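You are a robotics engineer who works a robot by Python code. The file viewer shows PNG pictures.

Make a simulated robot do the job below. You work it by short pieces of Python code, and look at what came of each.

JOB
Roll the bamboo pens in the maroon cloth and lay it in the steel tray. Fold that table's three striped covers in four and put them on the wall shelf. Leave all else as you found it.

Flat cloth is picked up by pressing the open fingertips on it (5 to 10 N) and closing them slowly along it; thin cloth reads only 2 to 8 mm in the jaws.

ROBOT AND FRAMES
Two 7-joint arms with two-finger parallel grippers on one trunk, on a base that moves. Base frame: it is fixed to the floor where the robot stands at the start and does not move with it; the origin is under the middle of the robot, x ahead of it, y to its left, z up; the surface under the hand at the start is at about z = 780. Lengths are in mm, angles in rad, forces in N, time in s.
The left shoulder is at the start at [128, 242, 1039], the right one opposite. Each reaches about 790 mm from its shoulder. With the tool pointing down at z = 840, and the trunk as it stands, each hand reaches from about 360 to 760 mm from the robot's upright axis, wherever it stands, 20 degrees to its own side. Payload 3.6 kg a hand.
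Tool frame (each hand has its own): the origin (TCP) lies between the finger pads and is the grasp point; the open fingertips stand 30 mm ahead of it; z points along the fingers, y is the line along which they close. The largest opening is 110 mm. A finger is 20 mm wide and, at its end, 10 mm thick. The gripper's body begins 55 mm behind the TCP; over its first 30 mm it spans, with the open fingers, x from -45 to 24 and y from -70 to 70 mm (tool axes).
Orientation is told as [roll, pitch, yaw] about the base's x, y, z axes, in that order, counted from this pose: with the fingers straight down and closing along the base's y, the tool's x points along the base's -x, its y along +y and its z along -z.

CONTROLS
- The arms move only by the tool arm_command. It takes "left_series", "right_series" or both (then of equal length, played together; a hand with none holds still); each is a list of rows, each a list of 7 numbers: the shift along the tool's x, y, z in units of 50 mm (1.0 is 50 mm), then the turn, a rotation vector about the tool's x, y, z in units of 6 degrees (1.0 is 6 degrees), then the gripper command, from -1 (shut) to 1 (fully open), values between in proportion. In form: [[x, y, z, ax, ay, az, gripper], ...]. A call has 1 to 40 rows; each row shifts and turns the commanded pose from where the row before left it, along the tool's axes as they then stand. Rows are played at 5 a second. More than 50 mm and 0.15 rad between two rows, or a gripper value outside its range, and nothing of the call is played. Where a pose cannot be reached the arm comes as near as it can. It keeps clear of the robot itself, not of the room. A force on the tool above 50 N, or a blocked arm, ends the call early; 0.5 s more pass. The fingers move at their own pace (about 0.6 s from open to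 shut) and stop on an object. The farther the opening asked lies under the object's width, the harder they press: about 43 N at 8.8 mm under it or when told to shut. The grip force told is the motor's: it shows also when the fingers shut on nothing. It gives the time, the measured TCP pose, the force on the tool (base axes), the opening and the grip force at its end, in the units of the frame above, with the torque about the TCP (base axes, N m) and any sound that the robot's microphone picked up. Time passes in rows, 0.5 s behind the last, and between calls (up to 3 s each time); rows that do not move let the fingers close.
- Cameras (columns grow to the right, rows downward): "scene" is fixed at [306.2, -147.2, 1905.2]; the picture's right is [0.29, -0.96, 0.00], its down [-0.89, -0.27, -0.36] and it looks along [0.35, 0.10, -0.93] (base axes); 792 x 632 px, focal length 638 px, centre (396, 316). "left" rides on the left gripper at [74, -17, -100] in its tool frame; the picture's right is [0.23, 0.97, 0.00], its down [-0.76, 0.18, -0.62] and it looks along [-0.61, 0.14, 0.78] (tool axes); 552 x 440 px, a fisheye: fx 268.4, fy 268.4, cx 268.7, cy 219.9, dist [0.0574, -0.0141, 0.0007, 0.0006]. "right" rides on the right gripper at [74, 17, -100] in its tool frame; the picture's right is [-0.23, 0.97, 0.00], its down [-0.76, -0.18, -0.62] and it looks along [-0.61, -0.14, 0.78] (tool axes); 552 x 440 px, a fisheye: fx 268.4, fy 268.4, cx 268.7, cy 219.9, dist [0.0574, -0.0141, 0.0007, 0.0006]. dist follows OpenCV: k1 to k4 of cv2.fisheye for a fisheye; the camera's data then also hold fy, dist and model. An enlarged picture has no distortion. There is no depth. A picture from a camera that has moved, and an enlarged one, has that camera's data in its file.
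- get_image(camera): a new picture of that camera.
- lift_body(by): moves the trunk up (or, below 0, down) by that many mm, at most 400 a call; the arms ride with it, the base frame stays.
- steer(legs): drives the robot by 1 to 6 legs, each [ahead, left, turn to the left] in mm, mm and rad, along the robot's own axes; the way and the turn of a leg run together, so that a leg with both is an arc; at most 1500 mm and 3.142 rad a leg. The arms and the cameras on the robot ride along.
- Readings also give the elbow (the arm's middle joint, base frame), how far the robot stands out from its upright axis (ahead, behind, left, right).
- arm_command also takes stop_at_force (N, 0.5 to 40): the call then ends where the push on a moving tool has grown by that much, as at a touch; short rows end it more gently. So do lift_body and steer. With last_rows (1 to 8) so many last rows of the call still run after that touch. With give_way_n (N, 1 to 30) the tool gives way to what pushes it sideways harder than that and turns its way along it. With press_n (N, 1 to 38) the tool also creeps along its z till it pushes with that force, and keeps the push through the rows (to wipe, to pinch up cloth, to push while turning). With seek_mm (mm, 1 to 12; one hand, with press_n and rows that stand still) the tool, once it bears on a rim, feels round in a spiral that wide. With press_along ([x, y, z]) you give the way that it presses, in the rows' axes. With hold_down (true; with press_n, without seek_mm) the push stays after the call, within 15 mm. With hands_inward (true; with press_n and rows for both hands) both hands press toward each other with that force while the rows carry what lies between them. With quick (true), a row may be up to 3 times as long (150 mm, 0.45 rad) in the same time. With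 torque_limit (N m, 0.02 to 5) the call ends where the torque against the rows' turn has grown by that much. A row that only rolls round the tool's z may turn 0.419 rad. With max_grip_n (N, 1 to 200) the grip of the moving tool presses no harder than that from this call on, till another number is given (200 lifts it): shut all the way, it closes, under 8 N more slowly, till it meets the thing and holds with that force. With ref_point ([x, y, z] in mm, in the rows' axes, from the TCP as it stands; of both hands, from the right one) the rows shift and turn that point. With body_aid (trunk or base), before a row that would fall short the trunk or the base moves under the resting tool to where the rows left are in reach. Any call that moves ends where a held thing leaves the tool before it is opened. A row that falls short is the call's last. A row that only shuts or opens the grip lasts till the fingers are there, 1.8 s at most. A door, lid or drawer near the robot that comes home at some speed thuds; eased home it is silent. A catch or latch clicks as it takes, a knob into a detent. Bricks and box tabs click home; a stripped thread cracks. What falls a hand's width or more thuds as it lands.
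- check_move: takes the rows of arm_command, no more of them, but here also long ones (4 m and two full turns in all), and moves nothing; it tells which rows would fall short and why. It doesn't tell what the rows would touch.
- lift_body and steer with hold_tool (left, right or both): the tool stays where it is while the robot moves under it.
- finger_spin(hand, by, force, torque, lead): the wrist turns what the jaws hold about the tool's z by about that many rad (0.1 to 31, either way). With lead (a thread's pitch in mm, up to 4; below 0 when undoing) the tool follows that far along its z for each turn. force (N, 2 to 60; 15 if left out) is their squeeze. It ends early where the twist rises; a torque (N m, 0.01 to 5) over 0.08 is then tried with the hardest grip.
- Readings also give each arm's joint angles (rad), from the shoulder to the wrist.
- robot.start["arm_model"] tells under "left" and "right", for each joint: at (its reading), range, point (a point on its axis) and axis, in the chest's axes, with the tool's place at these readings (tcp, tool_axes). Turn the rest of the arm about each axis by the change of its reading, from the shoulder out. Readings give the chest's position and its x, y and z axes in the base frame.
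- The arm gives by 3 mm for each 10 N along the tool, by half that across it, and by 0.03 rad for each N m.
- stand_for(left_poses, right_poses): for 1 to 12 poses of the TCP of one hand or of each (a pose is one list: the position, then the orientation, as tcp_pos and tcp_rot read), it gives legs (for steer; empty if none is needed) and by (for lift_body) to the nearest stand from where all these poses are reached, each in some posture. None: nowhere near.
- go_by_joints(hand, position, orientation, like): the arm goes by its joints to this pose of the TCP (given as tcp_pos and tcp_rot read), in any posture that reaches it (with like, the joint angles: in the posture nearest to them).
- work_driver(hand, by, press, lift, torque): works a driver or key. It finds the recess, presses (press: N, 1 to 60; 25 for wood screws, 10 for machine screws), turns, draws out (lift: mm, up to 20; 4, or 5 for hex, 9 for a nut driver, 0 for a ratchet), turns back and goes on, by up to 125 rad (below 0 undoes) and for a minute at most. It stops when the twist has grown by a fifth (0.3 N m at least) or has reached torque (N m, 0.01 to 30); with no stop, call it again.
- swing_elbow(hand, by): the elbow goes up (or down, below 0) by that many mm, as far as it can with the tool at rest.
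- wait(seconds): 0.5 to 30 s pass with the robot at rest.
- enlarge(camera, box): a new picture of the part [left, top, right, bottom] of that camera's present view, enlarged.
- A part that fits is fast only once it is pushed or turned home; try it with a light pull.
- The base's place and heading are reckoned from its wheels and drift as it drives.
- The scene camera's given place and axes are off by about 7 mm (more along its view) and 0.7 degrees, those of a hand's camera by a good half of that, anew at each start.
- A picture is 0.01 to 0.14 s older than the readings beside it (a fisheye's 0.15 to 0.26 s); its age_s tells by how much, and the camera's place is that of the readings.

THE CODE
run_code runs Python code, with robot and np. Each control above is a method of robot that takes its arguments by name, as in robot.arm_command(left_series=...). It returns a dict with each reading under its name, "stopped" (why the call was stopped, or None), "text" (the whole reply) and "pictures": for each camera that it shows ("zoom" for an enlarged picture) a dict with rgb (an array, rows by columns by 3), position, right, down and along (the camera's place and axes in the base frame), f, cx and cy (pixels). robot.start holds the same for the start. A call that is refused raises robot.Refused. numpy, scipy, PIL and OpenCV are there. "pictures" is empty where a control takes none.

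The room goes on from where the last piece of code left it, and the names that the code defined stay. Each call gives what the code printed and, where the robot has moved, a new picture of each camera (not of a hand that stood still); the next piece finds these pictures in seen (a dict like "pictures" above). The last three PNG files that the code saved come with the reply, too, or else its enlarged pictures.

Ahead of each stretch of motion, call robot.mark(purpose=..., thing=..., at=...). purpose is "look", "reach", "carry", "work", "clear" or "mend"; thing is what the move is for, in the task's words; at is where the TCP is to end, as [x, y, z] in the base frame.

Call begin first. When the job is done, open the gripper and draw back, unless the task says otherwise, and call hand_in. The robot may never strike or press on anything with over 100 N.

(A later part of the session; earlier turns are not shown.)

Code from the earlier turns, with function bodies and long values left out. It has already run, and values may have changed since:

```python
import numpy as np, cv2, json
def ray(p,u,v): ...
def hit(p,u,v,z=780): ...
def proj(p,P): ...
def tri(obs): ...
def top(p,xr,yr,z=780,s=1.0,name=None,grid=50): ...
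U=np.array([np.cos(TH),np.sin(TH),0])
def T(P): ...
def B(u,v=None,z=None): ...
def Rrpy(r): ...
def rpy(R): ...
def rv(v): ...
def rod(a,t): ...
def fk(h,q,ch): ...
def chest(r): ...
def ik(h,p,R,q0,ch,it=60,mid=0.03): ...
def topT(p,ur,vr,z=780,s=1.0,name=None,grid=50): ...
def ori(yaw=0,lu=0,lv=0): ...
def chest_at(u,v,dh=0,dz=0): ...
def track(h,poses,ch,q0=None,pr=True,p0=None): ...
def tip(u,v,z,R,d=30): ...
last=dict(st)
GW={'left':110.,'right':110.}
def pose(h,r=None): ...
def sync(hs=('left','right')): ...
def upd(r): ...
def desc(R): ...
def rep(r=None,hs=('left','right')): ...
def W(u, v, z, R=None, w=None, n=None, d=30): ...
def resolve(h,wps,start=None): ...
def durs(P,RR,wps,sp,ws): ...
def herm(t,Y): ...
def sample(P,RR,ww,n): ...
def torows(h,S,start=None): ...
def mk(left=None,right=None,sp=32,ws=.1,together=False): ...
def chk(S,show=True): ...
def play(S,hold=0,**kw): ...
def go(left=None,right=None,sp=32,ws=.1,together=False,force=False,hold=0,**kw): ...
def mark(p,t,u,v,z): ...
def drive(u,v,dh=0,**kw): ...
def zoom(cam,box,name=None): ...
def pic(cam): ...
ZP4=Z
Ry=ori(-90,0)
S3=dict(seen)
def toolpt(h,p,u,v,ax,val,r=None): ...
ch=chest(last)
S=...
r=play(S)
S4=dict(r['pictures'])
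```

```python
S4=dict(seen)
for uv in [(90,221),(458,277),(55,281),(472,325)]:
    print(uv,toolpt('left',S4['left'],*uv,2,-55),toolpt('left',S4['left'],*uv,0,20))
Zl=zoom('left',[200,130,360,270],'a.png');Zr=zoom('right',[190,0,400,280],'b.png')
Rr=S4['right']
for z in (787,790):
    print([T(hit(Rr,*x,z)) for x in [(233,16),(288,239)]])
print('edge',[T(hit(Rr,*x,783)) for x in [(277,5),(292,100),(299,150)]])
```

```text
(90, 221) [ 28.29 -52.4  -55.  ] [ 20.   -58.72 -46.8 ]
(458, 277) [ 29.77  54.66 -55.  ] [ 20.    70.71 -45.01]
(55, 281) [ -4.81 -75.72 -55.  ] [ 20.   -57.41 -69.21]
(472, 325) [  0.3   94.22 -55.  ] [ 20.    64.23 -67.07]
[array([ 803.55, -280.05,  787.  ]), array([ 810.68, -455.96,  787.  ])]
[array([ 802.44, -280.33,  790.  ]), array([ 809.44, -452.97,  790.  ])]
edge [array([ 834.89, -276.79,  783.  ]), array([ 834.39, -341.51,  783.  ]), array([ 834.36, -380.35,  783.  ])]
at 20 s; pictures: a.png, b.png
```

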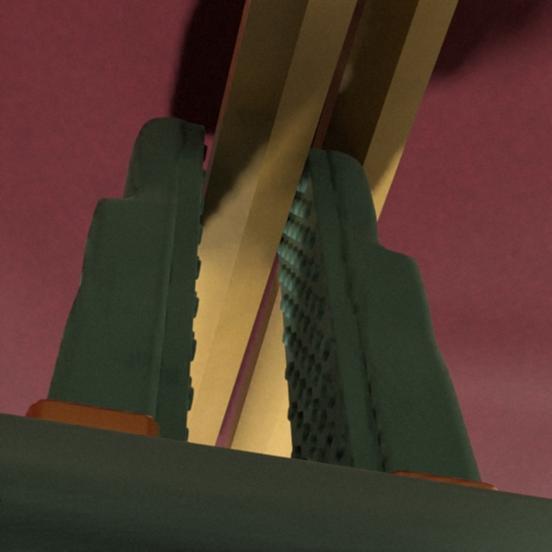

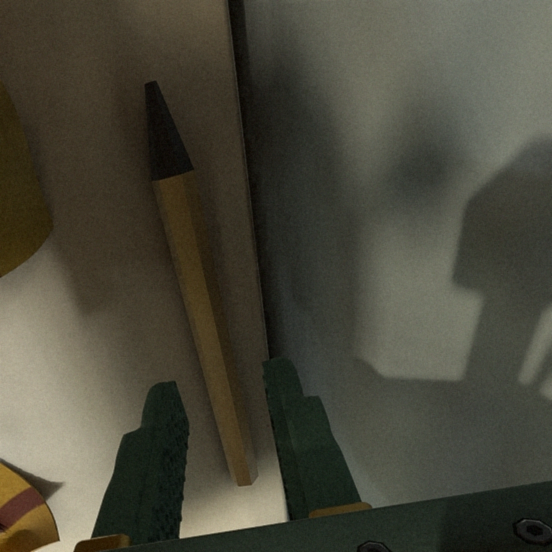

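```python
OFF={'left':np.array([-3.,-1.5,-3]),'right':np.array([3.,-4,3])}
def cor(p,h,r=None):
    q=dict(p);q['position']=np.array(p['position'])+pose(h,r)[1]@OFF[h];return q
mark('reach','bamboo pens',541,176,813)
R1=ori(14.2,4);R4=ori(-87.7,18)
r=go(left=[W(436,-137,798.5,Ry,w=23,n=3),W(437,-132,832,Ry,n=3),W(500,90,850,ori(-25,3),w=36),W(541,176.5,822,R1),W(541,176.5,790,R1,n=4)],
     right=[W(790,-369,825,ori(-87,26),n=14),W(797,-370,812,ori(-87.7,20),n=6),W(799.5,-371,796,R4,n=5)],ws=.115)
```

```text
t 26.6 stopped None base [29.3, -138.3, 0.234] chest [ 108. -141. 1045.]
  left tcp [539.5 177.2 819.9] tip [541.4 177.2 790. ] ori [14.2  3.8  0.1] dcmd [ 0.6  0.7 -0. ] w 35.7 gf 0.0 F [0.  0.  0.3] elb [ 302.  359. 1028.] q [ 1.82  1.06 -1.59  1.85  2.02 -1.77  1.58]
  right tcp [ 788.  -371.7  824.1] tip [ 797.4 -371.7  795.6] ori [-87.8  18.2  -0. ] dcmd [-2.2 -0.7 -0.4] w 29.8 gf 0.0 F [ 0.1 -0.   0.1] elb [ 439. -391. 1020.] q [ 1.81  0.12 -1.46  0.28 -2.16  1.44 -1.85]
at 27 s; pictures: scene, right, left
```

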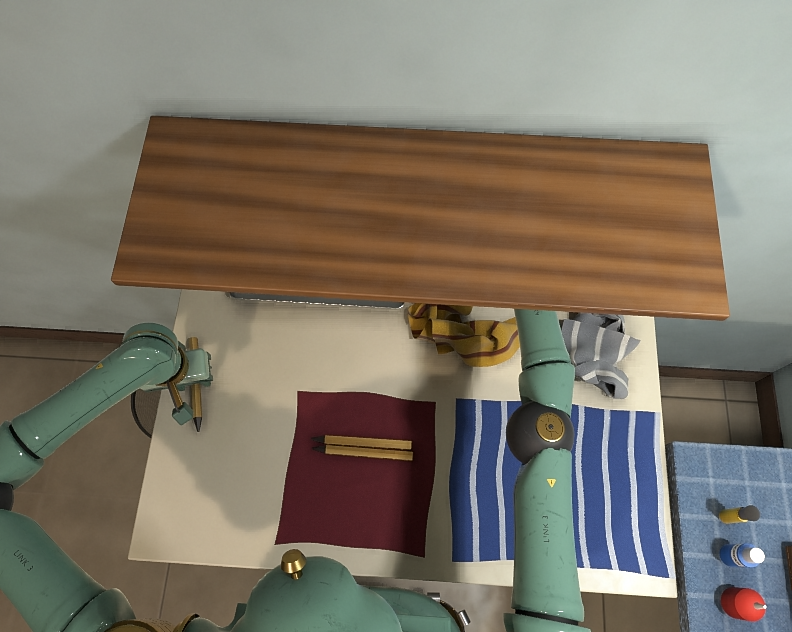

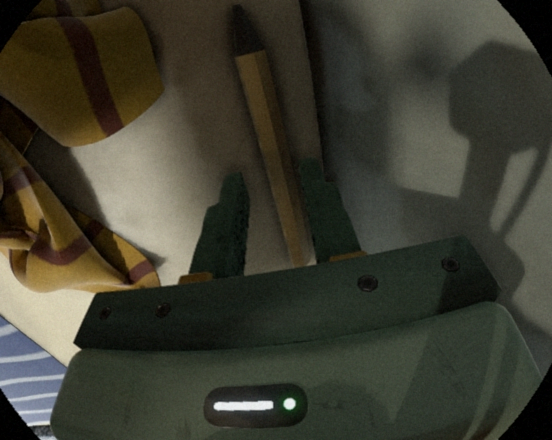

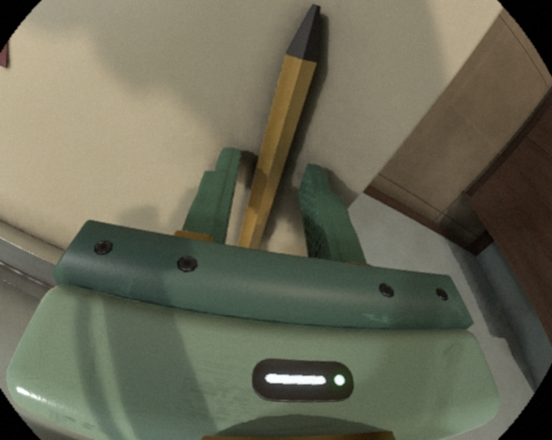

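```python
r=go(left=[W(541,174.5,785,R1,n=4)],right=[W(800.5,-371,783,R4,n=4)],stop_at_force=3)
zt=T(pose('right')[0]+30*pose('right')[1][:,2])
zoom('right',[210,110,370,270],'a.png')
```

```text
check 4 rows: right hand would fall short: row 3 (row 3: the arm is stretched; short by 5.0 mm and 0.0 rad; the last pose is in reach with the trunk moved by -100.0 mm; with body_aid the robot looks for a place from which the rows are in reach)
Traceback (most recent call last):
  File "code19", line 2, in <module>
    r=go(left=[W(541,174.5,785,R1,n=4)],right=[W(800.5,-371,783,R4,n=4)],stop_at_force=3)
  File "code7", line 88, in go
    chk(S);raise RuntimeError('not in reach')
           ^^^^^^^^^^^^^^^^^^^^^^^^^^^^^^^^^^
RuntimeError: not in reach
at 27 s; pictures: scene
```

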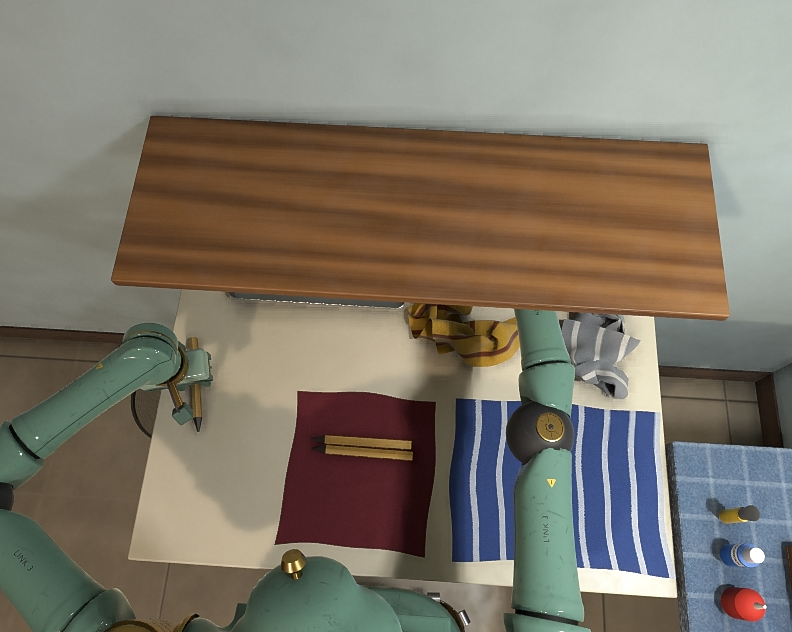

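```python
mark('reach','bamboo pens',791,-371,816)
r=upd(robot.lift_body(by=-45,hold_tool='both'));sync();rep(r);print(last['chest axes'])
r=go(left=[W(541,174.5,785,R1,n=4)],right=[W(800,-371,783,R4,n=4)],stop_at_force=3)
zoom('right',[210,110,370,270],'a.png')
```

```text
t 28.2 stopped None base [29.3, -138.3, 0.234] chest [ 108. -141. 1045.]
  left tcp [539.5 177.2 820.1] tip [541.4 177.2 790.2] ori [14.2  3.8  0.1] dcmd [0. 0. 0.] w 35.7 gf 0.2 F [-0.1  0.1  0.3] elb [ 303.  359. 1029.] q [ 1.82  1.06 -1.59  1.85  2.02 -1.77  1.58]
  right tcp [ 788.1 -371.6  824.2] tip [ 797.4 -371.6  795.7] ori [-87.8  18.1  -0. ] dcmd [0. 0. 0.] w 29.8 gf 0.1 F [-0.1  0.   0. ] elb [ 440. -382. 1021.] q [ 1.8   0.09 -1.4   0.22 -2.2   1.45 -1.88]
[[0.9286, 0.2155, -0.3022], [-0.2261, 0.9741, -0.0002], [0.2943, 0.0685, 0.9533]]
check 4 rows: right hand would fall short: row 3 (row 3: the arm is stretched; short by 5.0 mm and 0.0 rad; the last pose is in reach with the trunk moved by -150.0 mm; with body_aid the robot looks for a place from which the rows are in reach)
Traceback (most recent call last):
  File "code20", line 4, in <module>
    r=go(left=[W(541,174.5,785,R1,n=4)],right=[W(800,-371,783,R4,n=4)],stop_at_force=3)
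  File "code7", line 88, in go
    chk(S);raise RuntimeError('not in reach')
           ^^^^^^^^^^^^^^^^^^^^^^^^^^^^^^^^^^
RuntimeError: not in reach
at 28 s; pictures: scene
```

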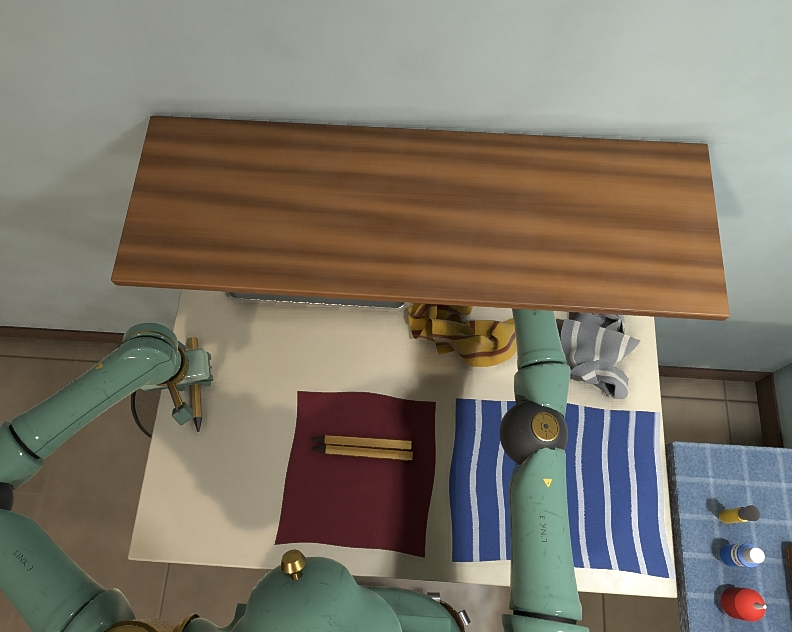

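```python
print(r['text'])
```

```text
t: 28.2
left_tcp_pos: [485.8, 294.0, 820.1]
left_tcp_rot: [-0.014, -0.064, 0.475]
left_wrist_force: [-0.1, 0.1, 0.3]
left_moment: [-0.01, -0.01, 0.0]
left_width: 35.7
left_gripper_force: 0.2
left_joint angles: [1.819, 1.065, -1.59, 1.848, 2.021, -1.766, 1.583]
left_elbow: [214.0, 418.0, 1028.9]
right_tcp_pos: [851.5, -184.8, 824.2]
right_tcp_rot: [0.316, -0.012, -1.308]
right_wrist_force: [-0.1, 0.0, 0.0]
right_moment: [-0.01, -0.01, -0.02]
right_width: 29.8
right_gripper_force: 0.1
right_joint angles: [1.803, 0.087, -1.403, 0.223, -2.204, 1.445, -1.881]
right_elbow: [514.1, -272.9, 1021.0]
right hand out of reach, approached as far as the arm can: row 1
trunk travel left (down, up): [-158.0, 605.0]
robot x, y, heading: [29.3, -138.3, 0.234]
stands out: [820.0, 290.0, 570.0, 310.0]
chest position: [137.0, -113.5, 1045.4]
chest axes: [[0.9286, 0.2155, -0.3022], [-0.2261, 0.9741, -0.0002], [0.2943, 0.0685, 0.9533]]
at 28 s; pictures: none, as the robot has not moved
```

```python
r=upd(robot.steer(legs=[[25,0,0]],hold_tool='both'));sync();rep(r)
r=go(left=[W(541,174.5,785,R1,n=4)],right=[W(799,-371,783,R4,n=4)],stop_at_force=3)
zoom('right',[210,110,370,270],'a.png')
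```

```text
t 29.7 stopped None base [54.5, -133.1, 0.227] chest [ 132. -141. 1045.]
  left tcp [538.7 177.6 820.5] tip [540.7 177.7 790.6] ori [14.2  3.9  0.2] dcmd [0. 0. 0.] w 35.7 gf 0.1 F [-0.2 -0.1  0.5] elb [ 310.  370. 1030.] q [ 1.82  1.13 -1.59  1.96  2.01 -1.77  1.63]
  right tcp [ 787.7 -371.6  823.8] tip [ 797.  -371.5  795.3] ori [-87.8  18.1   0.2] dcmd [0. 0. 0.] w 29.8 gf 0.1 F [0.  0.  0.2] elb [ 454. -462. 1020.] q [ 1.81  0.35 -1.55  0.76 -2.17  1.47 -1.59]
t 30.8 stopped None base [54.4, -133.1, 0.227] chest [ 132. -141. 1045.]
  left tcp [539.1 174.4 814.9] tip [541.1 174.5 785. ] ori [14.2  3.8  0.1] dcmd [ 0.2 -0.1 -0. ] w 35.7 gf 0.0 F [-0.3 -0.1  0.3] elb [ 313.  368. 1027.] q [ 1.81  1.12 -1.6   1.96  2.   -1.75  1.63]
  right tcp [ 789.5 -371.6  812.5] tip [ 798.9 -371.5  784. ] ori [-87.8  18.1   0.2] dcmd [-0.2 -0.6  1. ] w 29.8 gf 0.0 F [-0.1  0.   1. ] elb [ 454. -457. 1014.] q [ 1.79  0.33 -1.54  0.73 -2.17  1.44 -1.6 ]
at 31 s; pictures: scene, right, left, a.png
```

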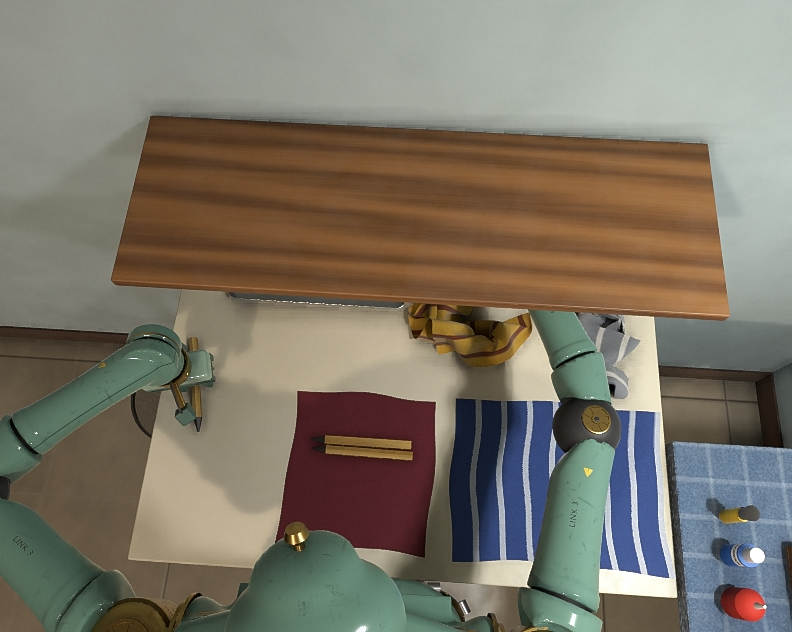

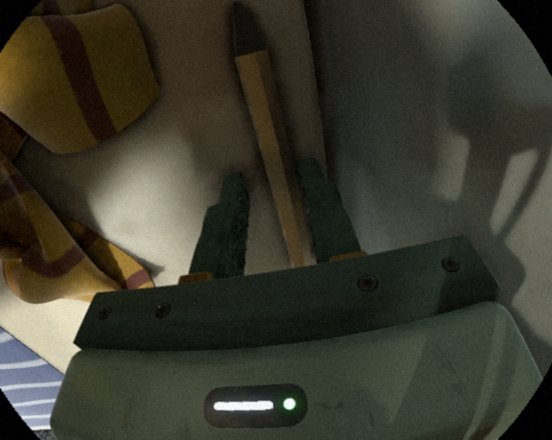

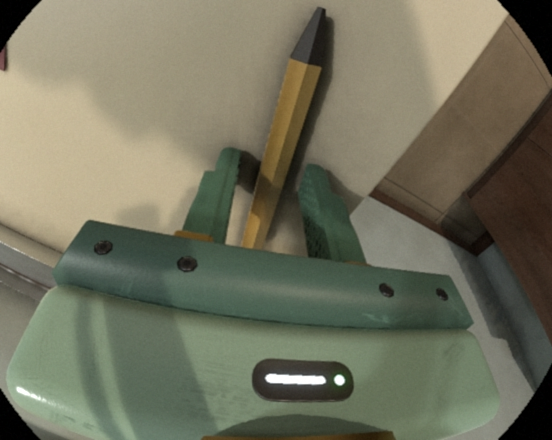

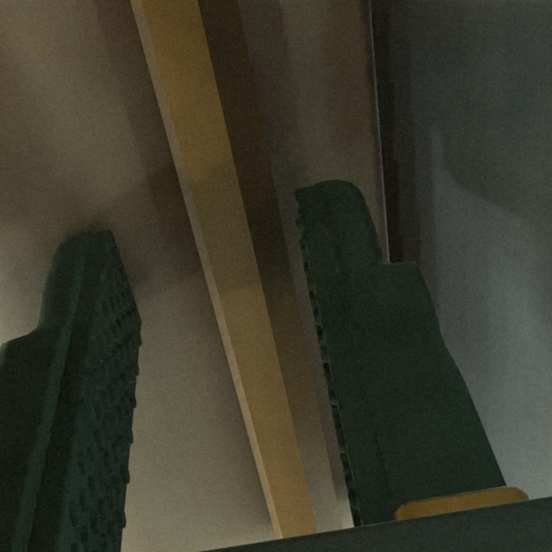

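```python
r=go(left=[W(541,174.5,783.5,R1,w=0,n=3)],right=[W(799,-371,780,R4,w=0,n=3)],max_grip_n=15,hold=3)
zoom('right',[210,110,370,270],'a.png')
```

```text
t 33.6 stopped None base [54.4, -133.1, 0.227] chest [ 131. -141. 1045.]
  left tcp [538.3 174.3 814.7] tip [540.4 174.3 784.8] ori [14.2  4.   0.1] dcmd [-0.6 -0.2  1.3] w 15.5 gf 12.1 F [-0.9  0.3  4.1] elb [ 312.  368. 1027.] q [ 1.8   1.12 -1.59  1.96  2.   -1.75  1.63]
  right tcp [ 789.4 -371.   811.3] tip [ 798.7 -371.1  782.8] ori [-87.7  18.   -0.2] dcmd [-0.4  0.   2.8] w 14.3 gf 12.1 F [-0.7 -0.4  5.9] elb [ 455. -454. 1013.] q [ 1.79  0.32 -1.55  0.72 -2.17  1.44 -1.6 ]
at 34 s; pictures: scene, right, left, a.png
```

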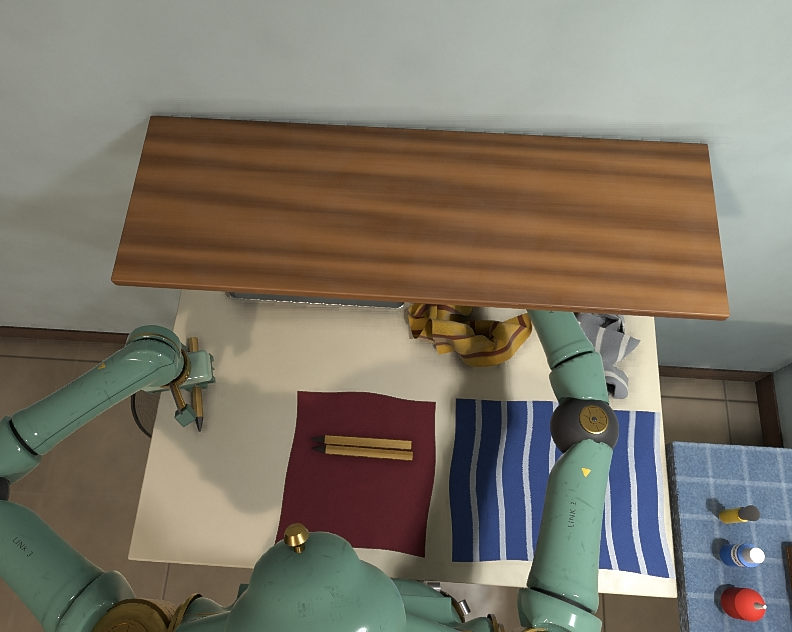

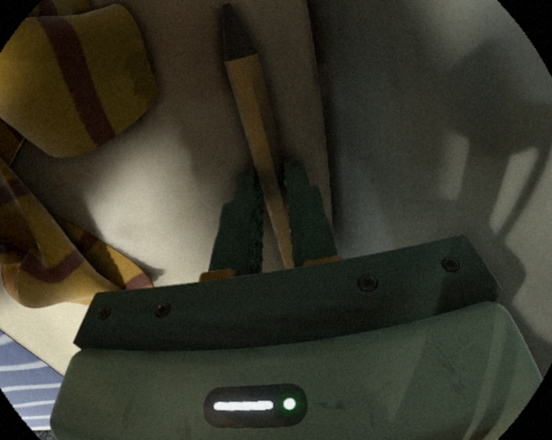

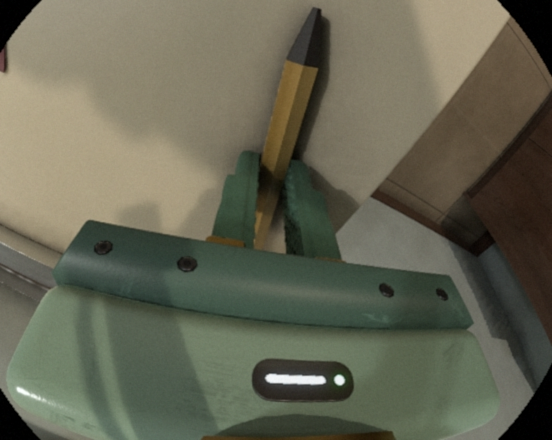

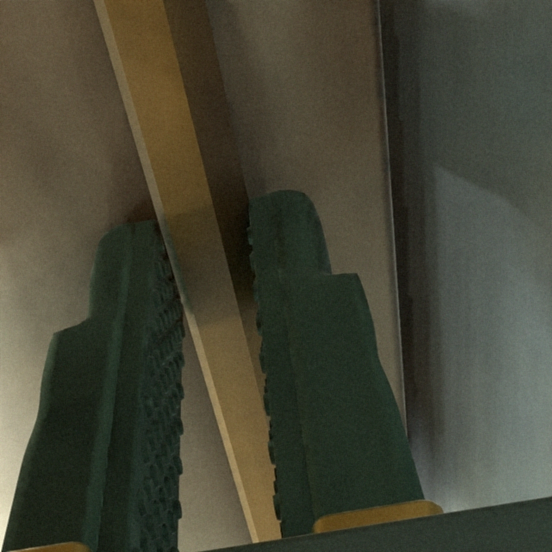

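```python
mark('carry','bamboo pens',420,-137,829)
r=go(left=[W(538,172,815,ori(12,4),n=4),W(500,40,880,ori(-62,6),n=14)],
     right=[W(796,-371,806,ori(-87.7,21),n=4),W(780,-372,858,ori(-88,34),n=5),W(560,-355,862,ori(-89,24),n=9)])
zoom('left',[330,120,552,380],'a.png')
```

```text
t 37.7 stopped None base [54.5, -133.1, 0.227] chest [ 132. -142. 1045.]
  left tcp [497.1  39.9 909.4] tip [500.3  39.9 879.6] ori [-61.9   6.    0. ] dcmd [ 0.3 -0.1 -0.4] w 15.5 gf 12.6 F [0.2 0.4 0.1] elb [ 382.  310. 1060.] q [ 1.95  0.83 -1.44  2.15  2.3  -2.05  0.93]
  right tcp [ 547.5 -355.3  889.3] tip [ 559.8 -355.2  861.9] ori [-89.   24.1   0.1] dcmd [-0.3 -0.3 -0.1] w 14.3 gf 12.8 F [-0.1  0.1  0.1] elb [ 354. -620. 1058.] q [ 1.97  0.95 -1.59  2.21 -2.44  1.75 -0.85]
at 38 s; pictures: scene, right, left, a.png
```

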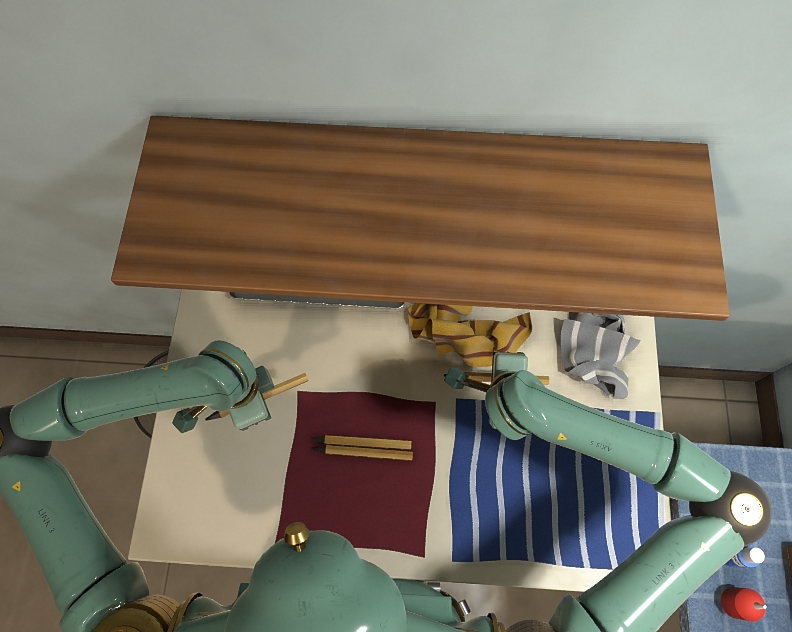

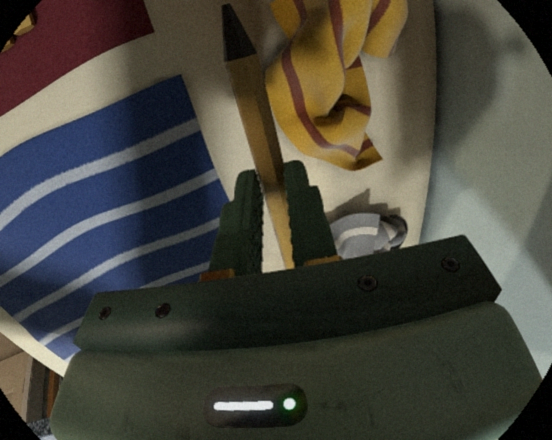

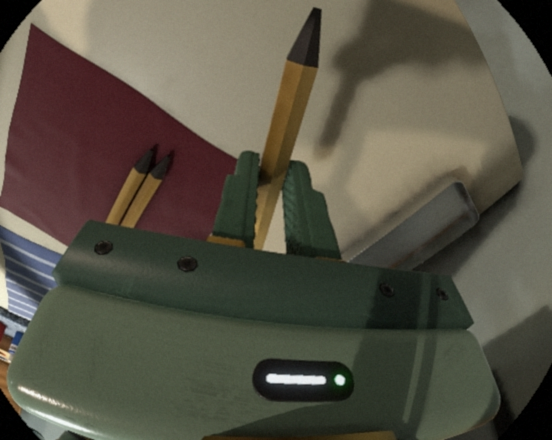

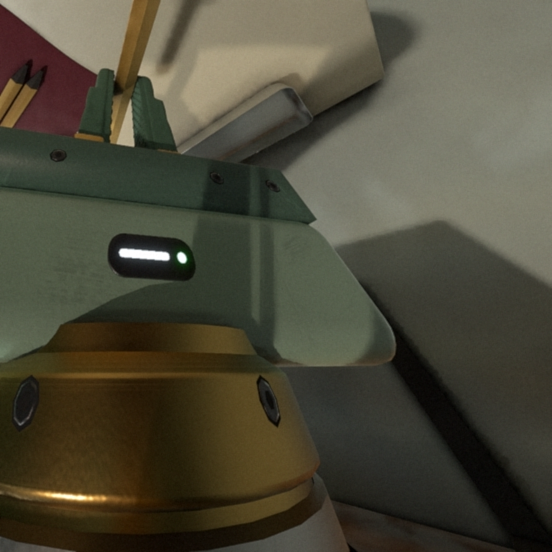

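```python
S5=dict(seen);R5=dict(last)
Za=cor(zoom('left',[330,120,552,380]),'left')
def hitu(p,x,y,u):
    d=ray(p,x,y);o=np.array(p['position']);return T(o+d*(u-o@U)/(d@U))
print('underside',[hitu(Za,*x,838) for x in [(332,501),(440,525),(550,547)]])
Zt=cor(zoom('left',[335,160,495,280],'a.png'),'left')
Zs=zoom('scene',[290,410,440,490],'b.png')
Zg=zoom('right',[310,150,450,280],'c.png')
Lc=cor(S5['left'],'left')
print([T(hit(Lc,*x,790)) for x in [(156,146),(171,153)]],[T(hit(Lc,*x,783)) for x in [(31,24),(235,158)]])
```

```text
underside [array([ 838.  ,  -74.52, 1124.59]), array([ 838.  ,   -0.6 , 1122.84]), array([ 838.  ,   52.81, 1120.72])]
[array([440.77, -39.61, 790.  ]), array([455.81, -37.7 , 790.  ])] [array([279.84,  -4.4 , 783.  ]), array([508.16,  -9.87, 783.  ])]
at 38 s; pictures: a.png, b.png, c.png
```

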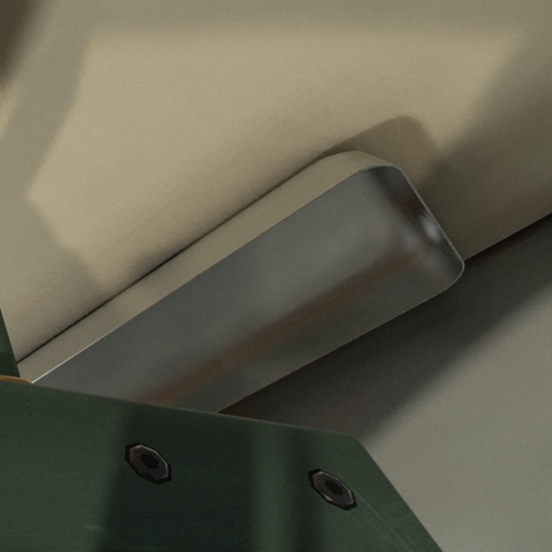

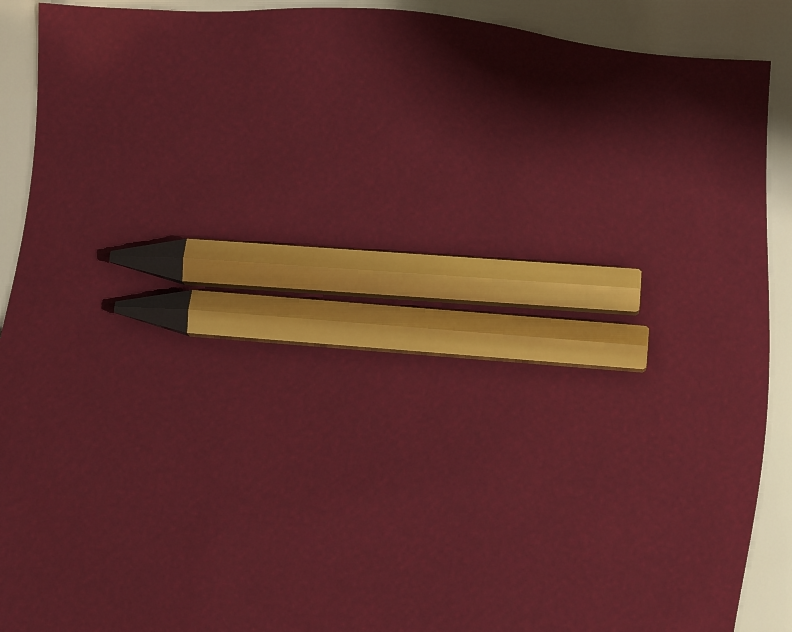

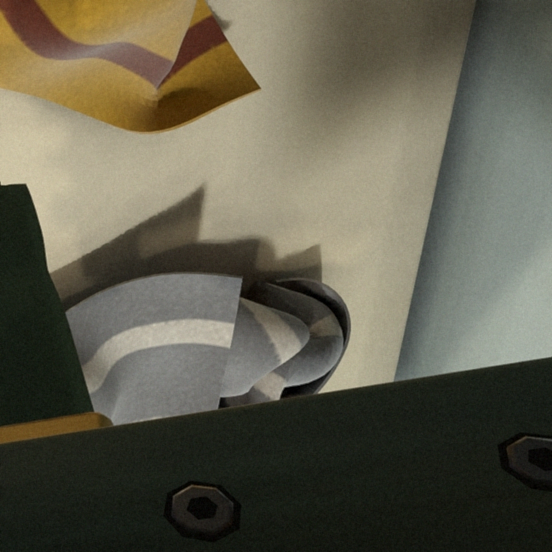

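```python
mark('carry','bamboo pens',422,-137,829)
r=go(left=[W(440,-90,835,Ry),W(421.5,-138,812,Ry,n=4),W(421.5,-138,799,Ry,n=3),W(421.5,-138,799,Ry,w=23,n=3)],
     right=[W(500,-345,850,ori(-90,8),n=10)])
mark('carry','bamboo pens',446,-137,833)
S=mk(left=[W(422,-134,830,Ry,n=3),W(470,40,850,Ry,w=36,n=8),W(505,70,850,Ry,n=4)],
     right=[W(500,-345,850,ori(-90,8),n=4),W(455,-200,838,Ry,n=7),W(446,-138,818,Ry,n=4),W(446,-138,804,Ry,n=3)])
print([round(T(a[0])[1]-T(b[0])[1]) for a,b in zip(S['left'],S['right'])])
assert chk(S)
r=play(S)
```

```text
t 41.2 stopped None base [54.5, -133.1, 0.227] chest [ 132. -142. 1045.]
  left tcp [ 421.3 -138.6  828.8] tip [ 421.3 -138.6  798.8] ori [-90.2   0.    0. ] dcmd [-0.2 -0.6 -0.2] w 22.5 gf 0.0 F [0.1 0.2 0.4] elb [ 458.  148. 1008.] q [ 1.77  0.25 -1.54  2.05  2.13 -1.98  0.88]
  right tcp [ 495.5 -345.5  879.9] tip [ 499.7 -345.6  850.2] ori [-90.    8.   -0.1] dcmd [-0.3 -0.5  0.2] w 14.3 gf 12.4 F [-0.1  0.   0. ] elb [ 361. -614. 1060.] q [ 1.97  0.92 -1.58  2.21 -2.22  1.89 -0.89]
[208, 209, 211, 219, 230, 239, 244, 247, 247, 245, 240, 232, 221, 212, 208, 208, 208, 208]
check 18 rows: every row is in reach
t 45.3 stopped None base [54.5, -133.1, 0.227] chest [ 132. -141. 1045.]
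  left tcp [504.9  70.1 879.6] tip [504.9  70.1 849.6] ori [-90.1   0.    0. ] dcmd [-0.1  0.1 -0.4] w 35.5 gf 0.1 F [0.  0.  0.3] elb [ 370.  322. 1024.] q [ 1.78  0.88 -1.35  2.07  2.33 -2.15  0.36]
  right tcp [ 445.4 -137.5  833.4] tip [ 445.4 -137.5  803.4] ori [-90.1   0.1  -0. ] dcmd [-0.6  0.5 -0.6] w 14.3 gf 12.6 F [-0.2 -0.1 -0.1] elb [ 460. -426. 1023.] q [ 1.82  0.23 -1.57  1.96 -2.25  1.93 -0.47]
at 45 s; pictures: scene, right, left
```

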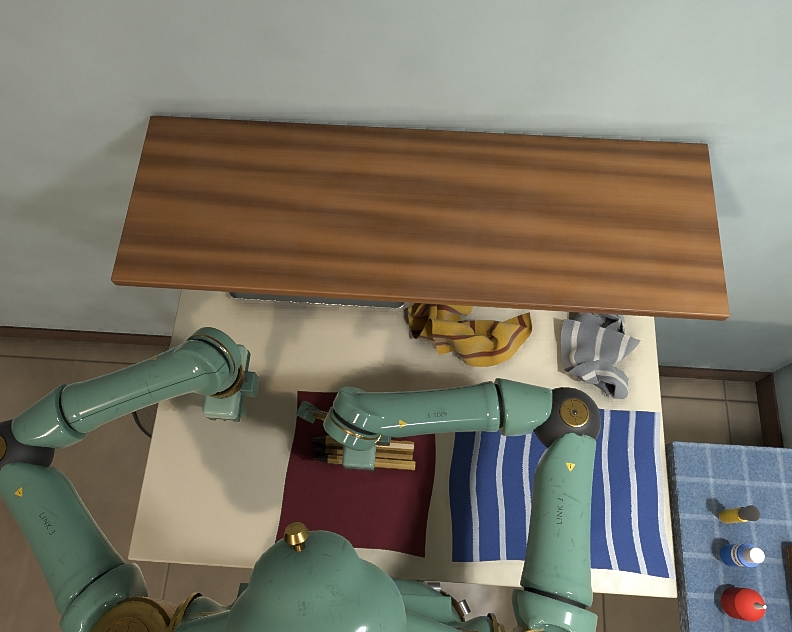

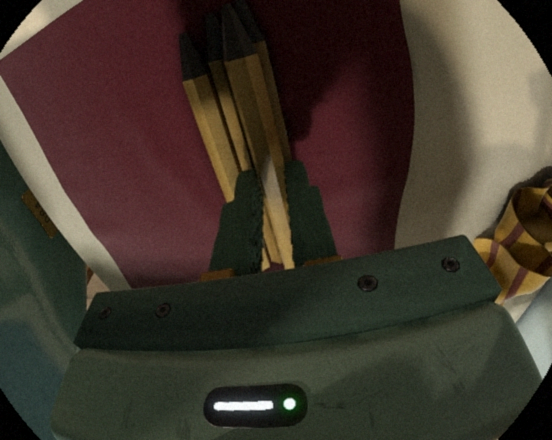

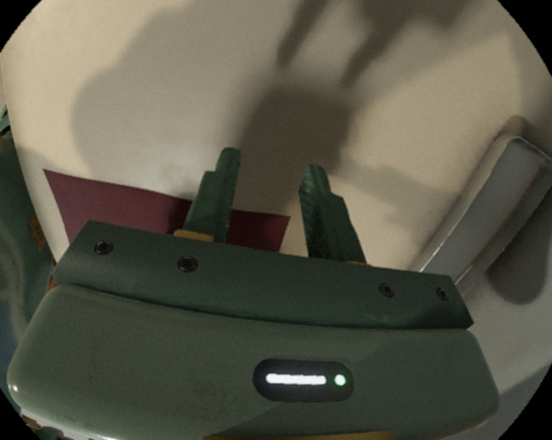

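```python
mark('reach','maroon cloth',508,-222,830)
S=mk(right=[W(446,-138,800.5,Ry,n=2),W(446,-138,800.5,Ry,w=23,n=3),W(448,-142,828,Ry,n=3),W(500,-215,825,Ry,w=36,n=5),W(507,-223,797,Ry,n=4)],
     left=[W(505,70,850,Ry,n=8),W(510,-30,822,Ry,n=5),W(511,-42,797,Ry,n=4)])
print([round(T(a[0])[1]-T(b[0])[1]) for a,b in zip(S['left'],S['right'])])
assert chk(S)
r=play(S,max_grip_n=200)
```

```text
[208, 208, 208, 208, 208, 209, 210, 212, 211, 205, 197, 189, 185, 183, 182, 181, 181]
check 17 rows: every row is in reach
t 49.2 stopped None base [54.5, -133.1, 0.227] chest [ 132. -141. 1045.]
  left tcp [511.2 -42.1 826.6] tip [511.2 -42.  796.6] ori [-90.2  -0.1   0.1] dcmd [ 0.2 -0.1 -0.4] w 35.5 gf 0.2 F [-0.2  0.4  0.5] elb [429. 235. 990.] q [ 1.69  0.53 -1.42  1.94  2.13 -2.07  0.51]
  right tcp [ 506.9 -223.7  827.2] tip [ 506.9 -223.7  797.2] ori [-90.1   0.1  -0. ] dcmd [-0.1 -0.7  0.2] w 36.1 gf 0.0 F [-0.1  0.   0.2] elb [ 439. -505. 1031.] q [ 1.85  0.49 -1.61  1.93 -2.2   1.85 -0.72]
at 49 s; pictures: scene, right, left
```

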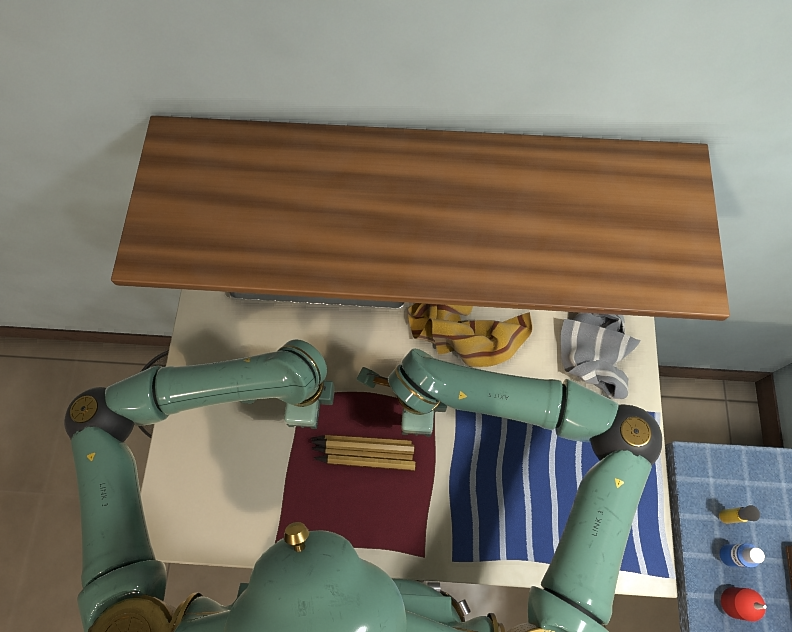

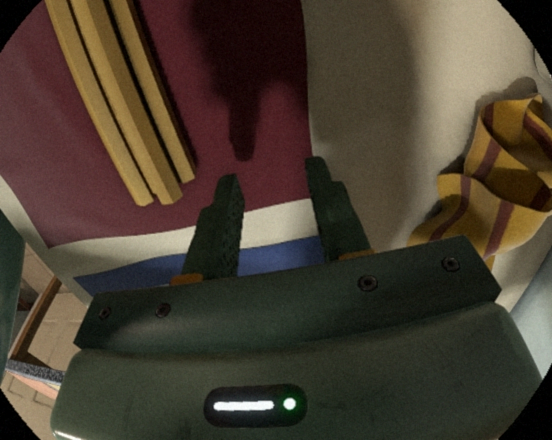

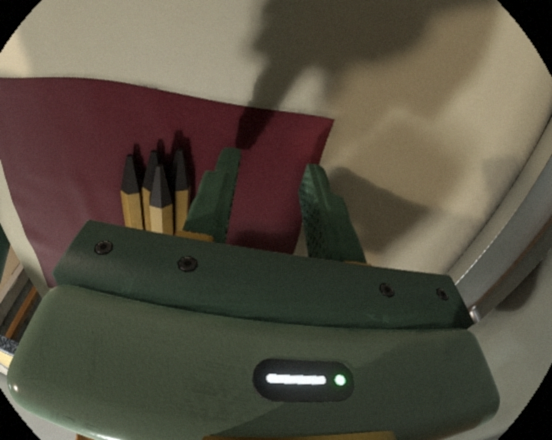

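```python
Lc=cor(seen['left'],'left');Rc=cor(seen['right'],'right')
print('L edge',[T(hit(Lc,*x,783)) for x in [(333,120),(321,160),(295,253)]])
print('R edge',[T(hit(Rc,*x,783)) for x in [(301,3),(308,100),(311,150)]])
print('pens',[T(hit(Lc,*x,790)) for x in [(130,156),(154,152),(179,151)]],[T(hit(Rc,*x,790)) for x in [(144,203),(187,179)]])
zoom('left',[100,120,230,250],'a.png');
```

```text
L edge [array([537.42,  -6.95, 783.  ]), array([538.75, -32.75, 783.  ]), array([ 545.7 , -112.47,  783.  ])]
R edge [array([ 538.94, -135.2 ,  783.  ]), array([ 533.01, -184.14,  783.  ]), array([ 529.96, -213.04,  783.  ])]
pens [array([424.15, -50.34, 790.  ]), array([440.03, -45.12, 790.  ]), array([455.42, -41.84, 790.  ])] [array([ 420.92, -219.48,  790.  ]), array([ 456.54, -210.71,  790.  ])]
at 49 s; pictures: a.png
```

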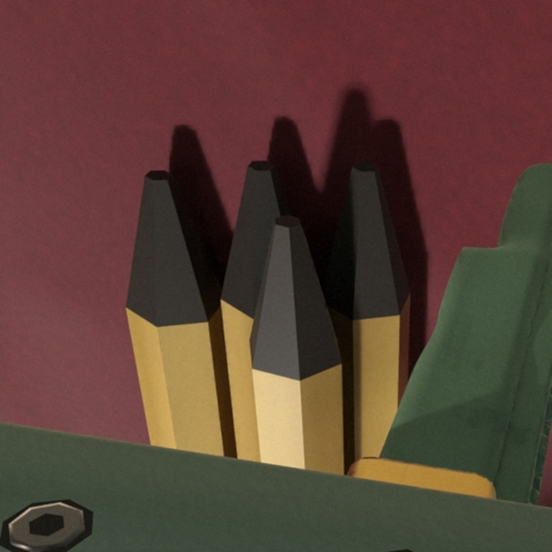

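```python
mark('work','maroon cloth',490,-223,814)
def tipT(h):
    p,R=pose(h);return T(p+30*R[:,2])
def pinch(hs,w0,keep=None,press=7,step=5.0,**kw):
    # keep: per hand, -1/+1 = the finger on that side of the tool's y stays put, 0 = both move
    ws=list(np.arange(w0-step,3,-step))+[0,0,0];ser={}
    for h in hs:
        k=(keep or {}).get(h,0);rows=[[0,0,0,0,0,0,w0/55-1]]*3;wp=w0
        for w in ws:
            rows.append([0,float(k*(wp-max(w,3))/2/50),0,0,0,0,float(w/55-1)]);wp=max(w,3)
        ser[h+'_series']=rows;GW[h]=0
    r=upd(robot.arm_command(**ser,press_n=press,**kw));sync(hs);rep(r,hs)
    return r
r=go(left=[W(512.5,-42,785,Ry,n=3)],right=[W(503.5,-223,784,Ry,n=3)])
r=pinch(('left','right'),36,keep={'left':-1,'right':-1})
print(r['text'][-400:])
zoom('left',[190,90,370,270],'a.png');zoom('right',[190,90,370,270],'b.png');
```

```text
t 50.1 stopped None base [54.5, -133.1, 0.227] chest [ 132. -142. 1045.]
  left tcp [512.4 -42.1 815.4] tip [512.3 -42.1 785.4] ori [-90.1  -0.1   0.1] dcmd [-0.1 -0.1  0.4] w 35.5 gf 0.0 F [0.  0.  0.2] elb [428. 234. 982.] q [ 1.66  0.53 -1.42  1.93  2.1  -2.06  0.49]
  right tcp [ 503.6 -223.4  814. ] tip [ 503.6 -223.4  784. ] ori [-90.1   0.2  -0. ] dcmd [ 0.1 -0.4  0. ] w 36.1 gf 0.0 F [-0.4  0.2  0.5] elb [ 439. -506. 1023.] q [ 1.83  0.49 -1.62  1.94 -2.22  1.83 -0.7 ]
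t 52.7 stopped None base [54.5, -133.1, 0.227] chest [ 131. -142. 1045.]
  left tcp [496.3 -42.7 812.9] tip [496.5 -42.9 782.9] ori [-90.3   0.3  -0.2] dcmd [0. 0. 0.] w 7.6 gf 8.8 F [ 1.5 -0.6  6.3] elb [425. 237. 981.] q [ 1.65  0.55 -1.44  1.99  2.08 -2.04  0.53]
  right tcp [ 487.1 -222.6  807.4] tip [ 487.3 -222.6  777.4] ori [-90.2   0.3  -0.1] dcmd [0. 0. 0.] w 1.9 gf 36.6 F [1.7 1.  6.5] elb [ 437. -506. 1018.] q [ 1.81  0.5  -1.63  2.   -2.24  1.83 -0.64]
4.9, 1018.1]
left joints allow a turn about the tool's z of: [4.014, -3.142]
right joints allow a turn about the tool's z of: [4.014, -2.443]
trunk travel left (down, up): [-158.0, 605.0]
robot x, y, heading: [54.5, -133.1, 0.227]
stands out: [530.0, 320.0, 440.0, 420.0]
chest position: [159.7, -108.4, 1045.4]
chest axes: [[0.9287, 0.2155, -0.3017], [-0.226, 0.9741, 0.0], [0.2939, 0.0681, 0.9534]]
at 53 s; pictures: scene, right, left, a.png, b.png
```

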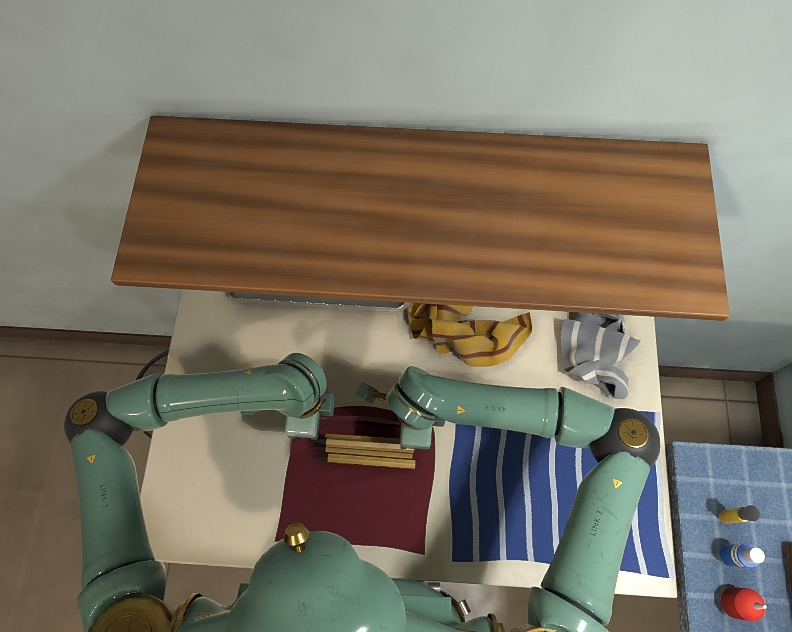

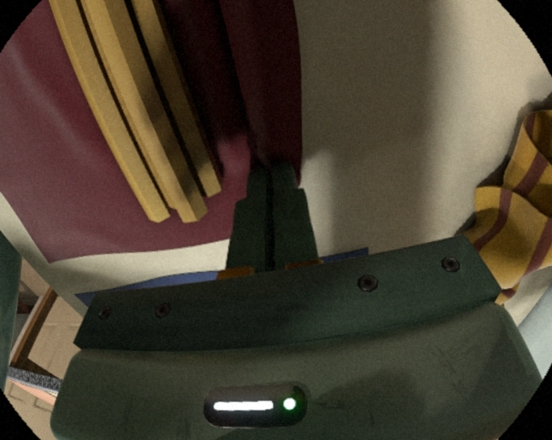

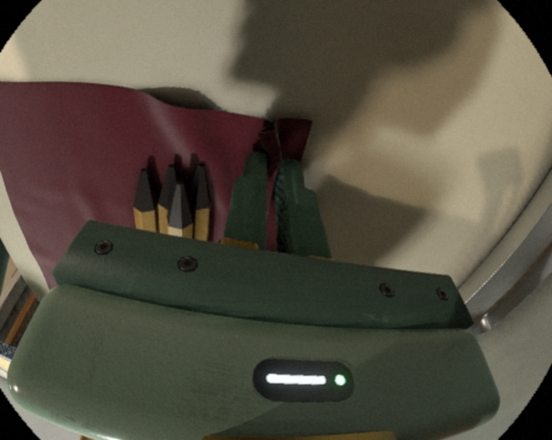

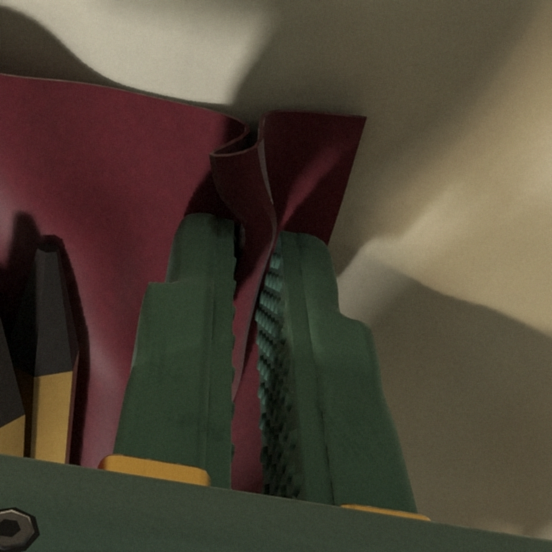

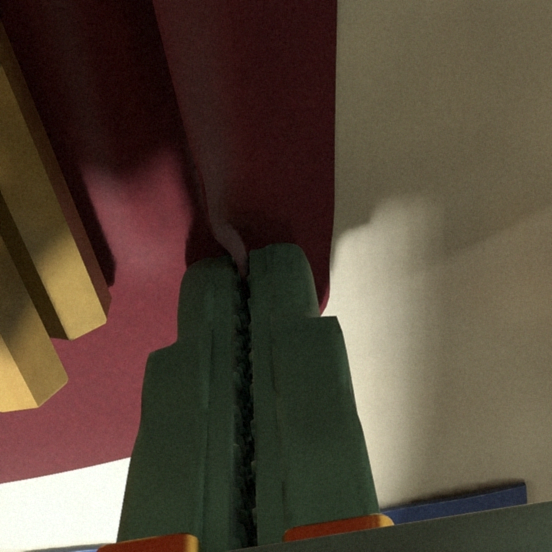

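```python
mark('work','maroon cloth',400,-223,825)
a=tipT('left');b=tipT('right')
r=go(left=[W(a[0],a[1],a[2],n=3),W(a[0]-3,a[1],a[2]+28,n=4)],right=[W(b[0],b[1],b[2],n=3),W(b[0]-3,b[1],b[2]+28,n=4)])
zoom('left',[130,60,370,270],'a.png');zoom('right',[130,60,370,270],'b.png');
```

```text
t 54.6 stopped None base [54.4, -133.1, 0.227] chest [ 132. -141. 1045.]
  left tcp [493.1 -42.1 837.8] tip [493.  -42.2 807.8] ori [-90.2  -0.1  -0.2] dcmd [-0.2  0.6 -3.1] w 7.6 gf 8.0 F [-0.2 -1.   0.2] elb [ 428.  239. 1002.] q [ 1.73  0.55 -1.44  2.01  2.17 -2.06  0.56]
  right tcp [ 483.8 -223.2  832.6] tip [ 483.8 -223.3  802.6] ori [-90.2  -0.   -0.2] dcmd [-0.3 -0.6 -2.8] w 1.9 gf 37.1 F [-0.2  0.9  0. ] elb [ 438. -508. 1034.] q [ 1.86  0.5  -1.61  2.02 -2.2   1.87 -0.65]
at 55 s; pictures: scene, right, left, a.png, b.png
```

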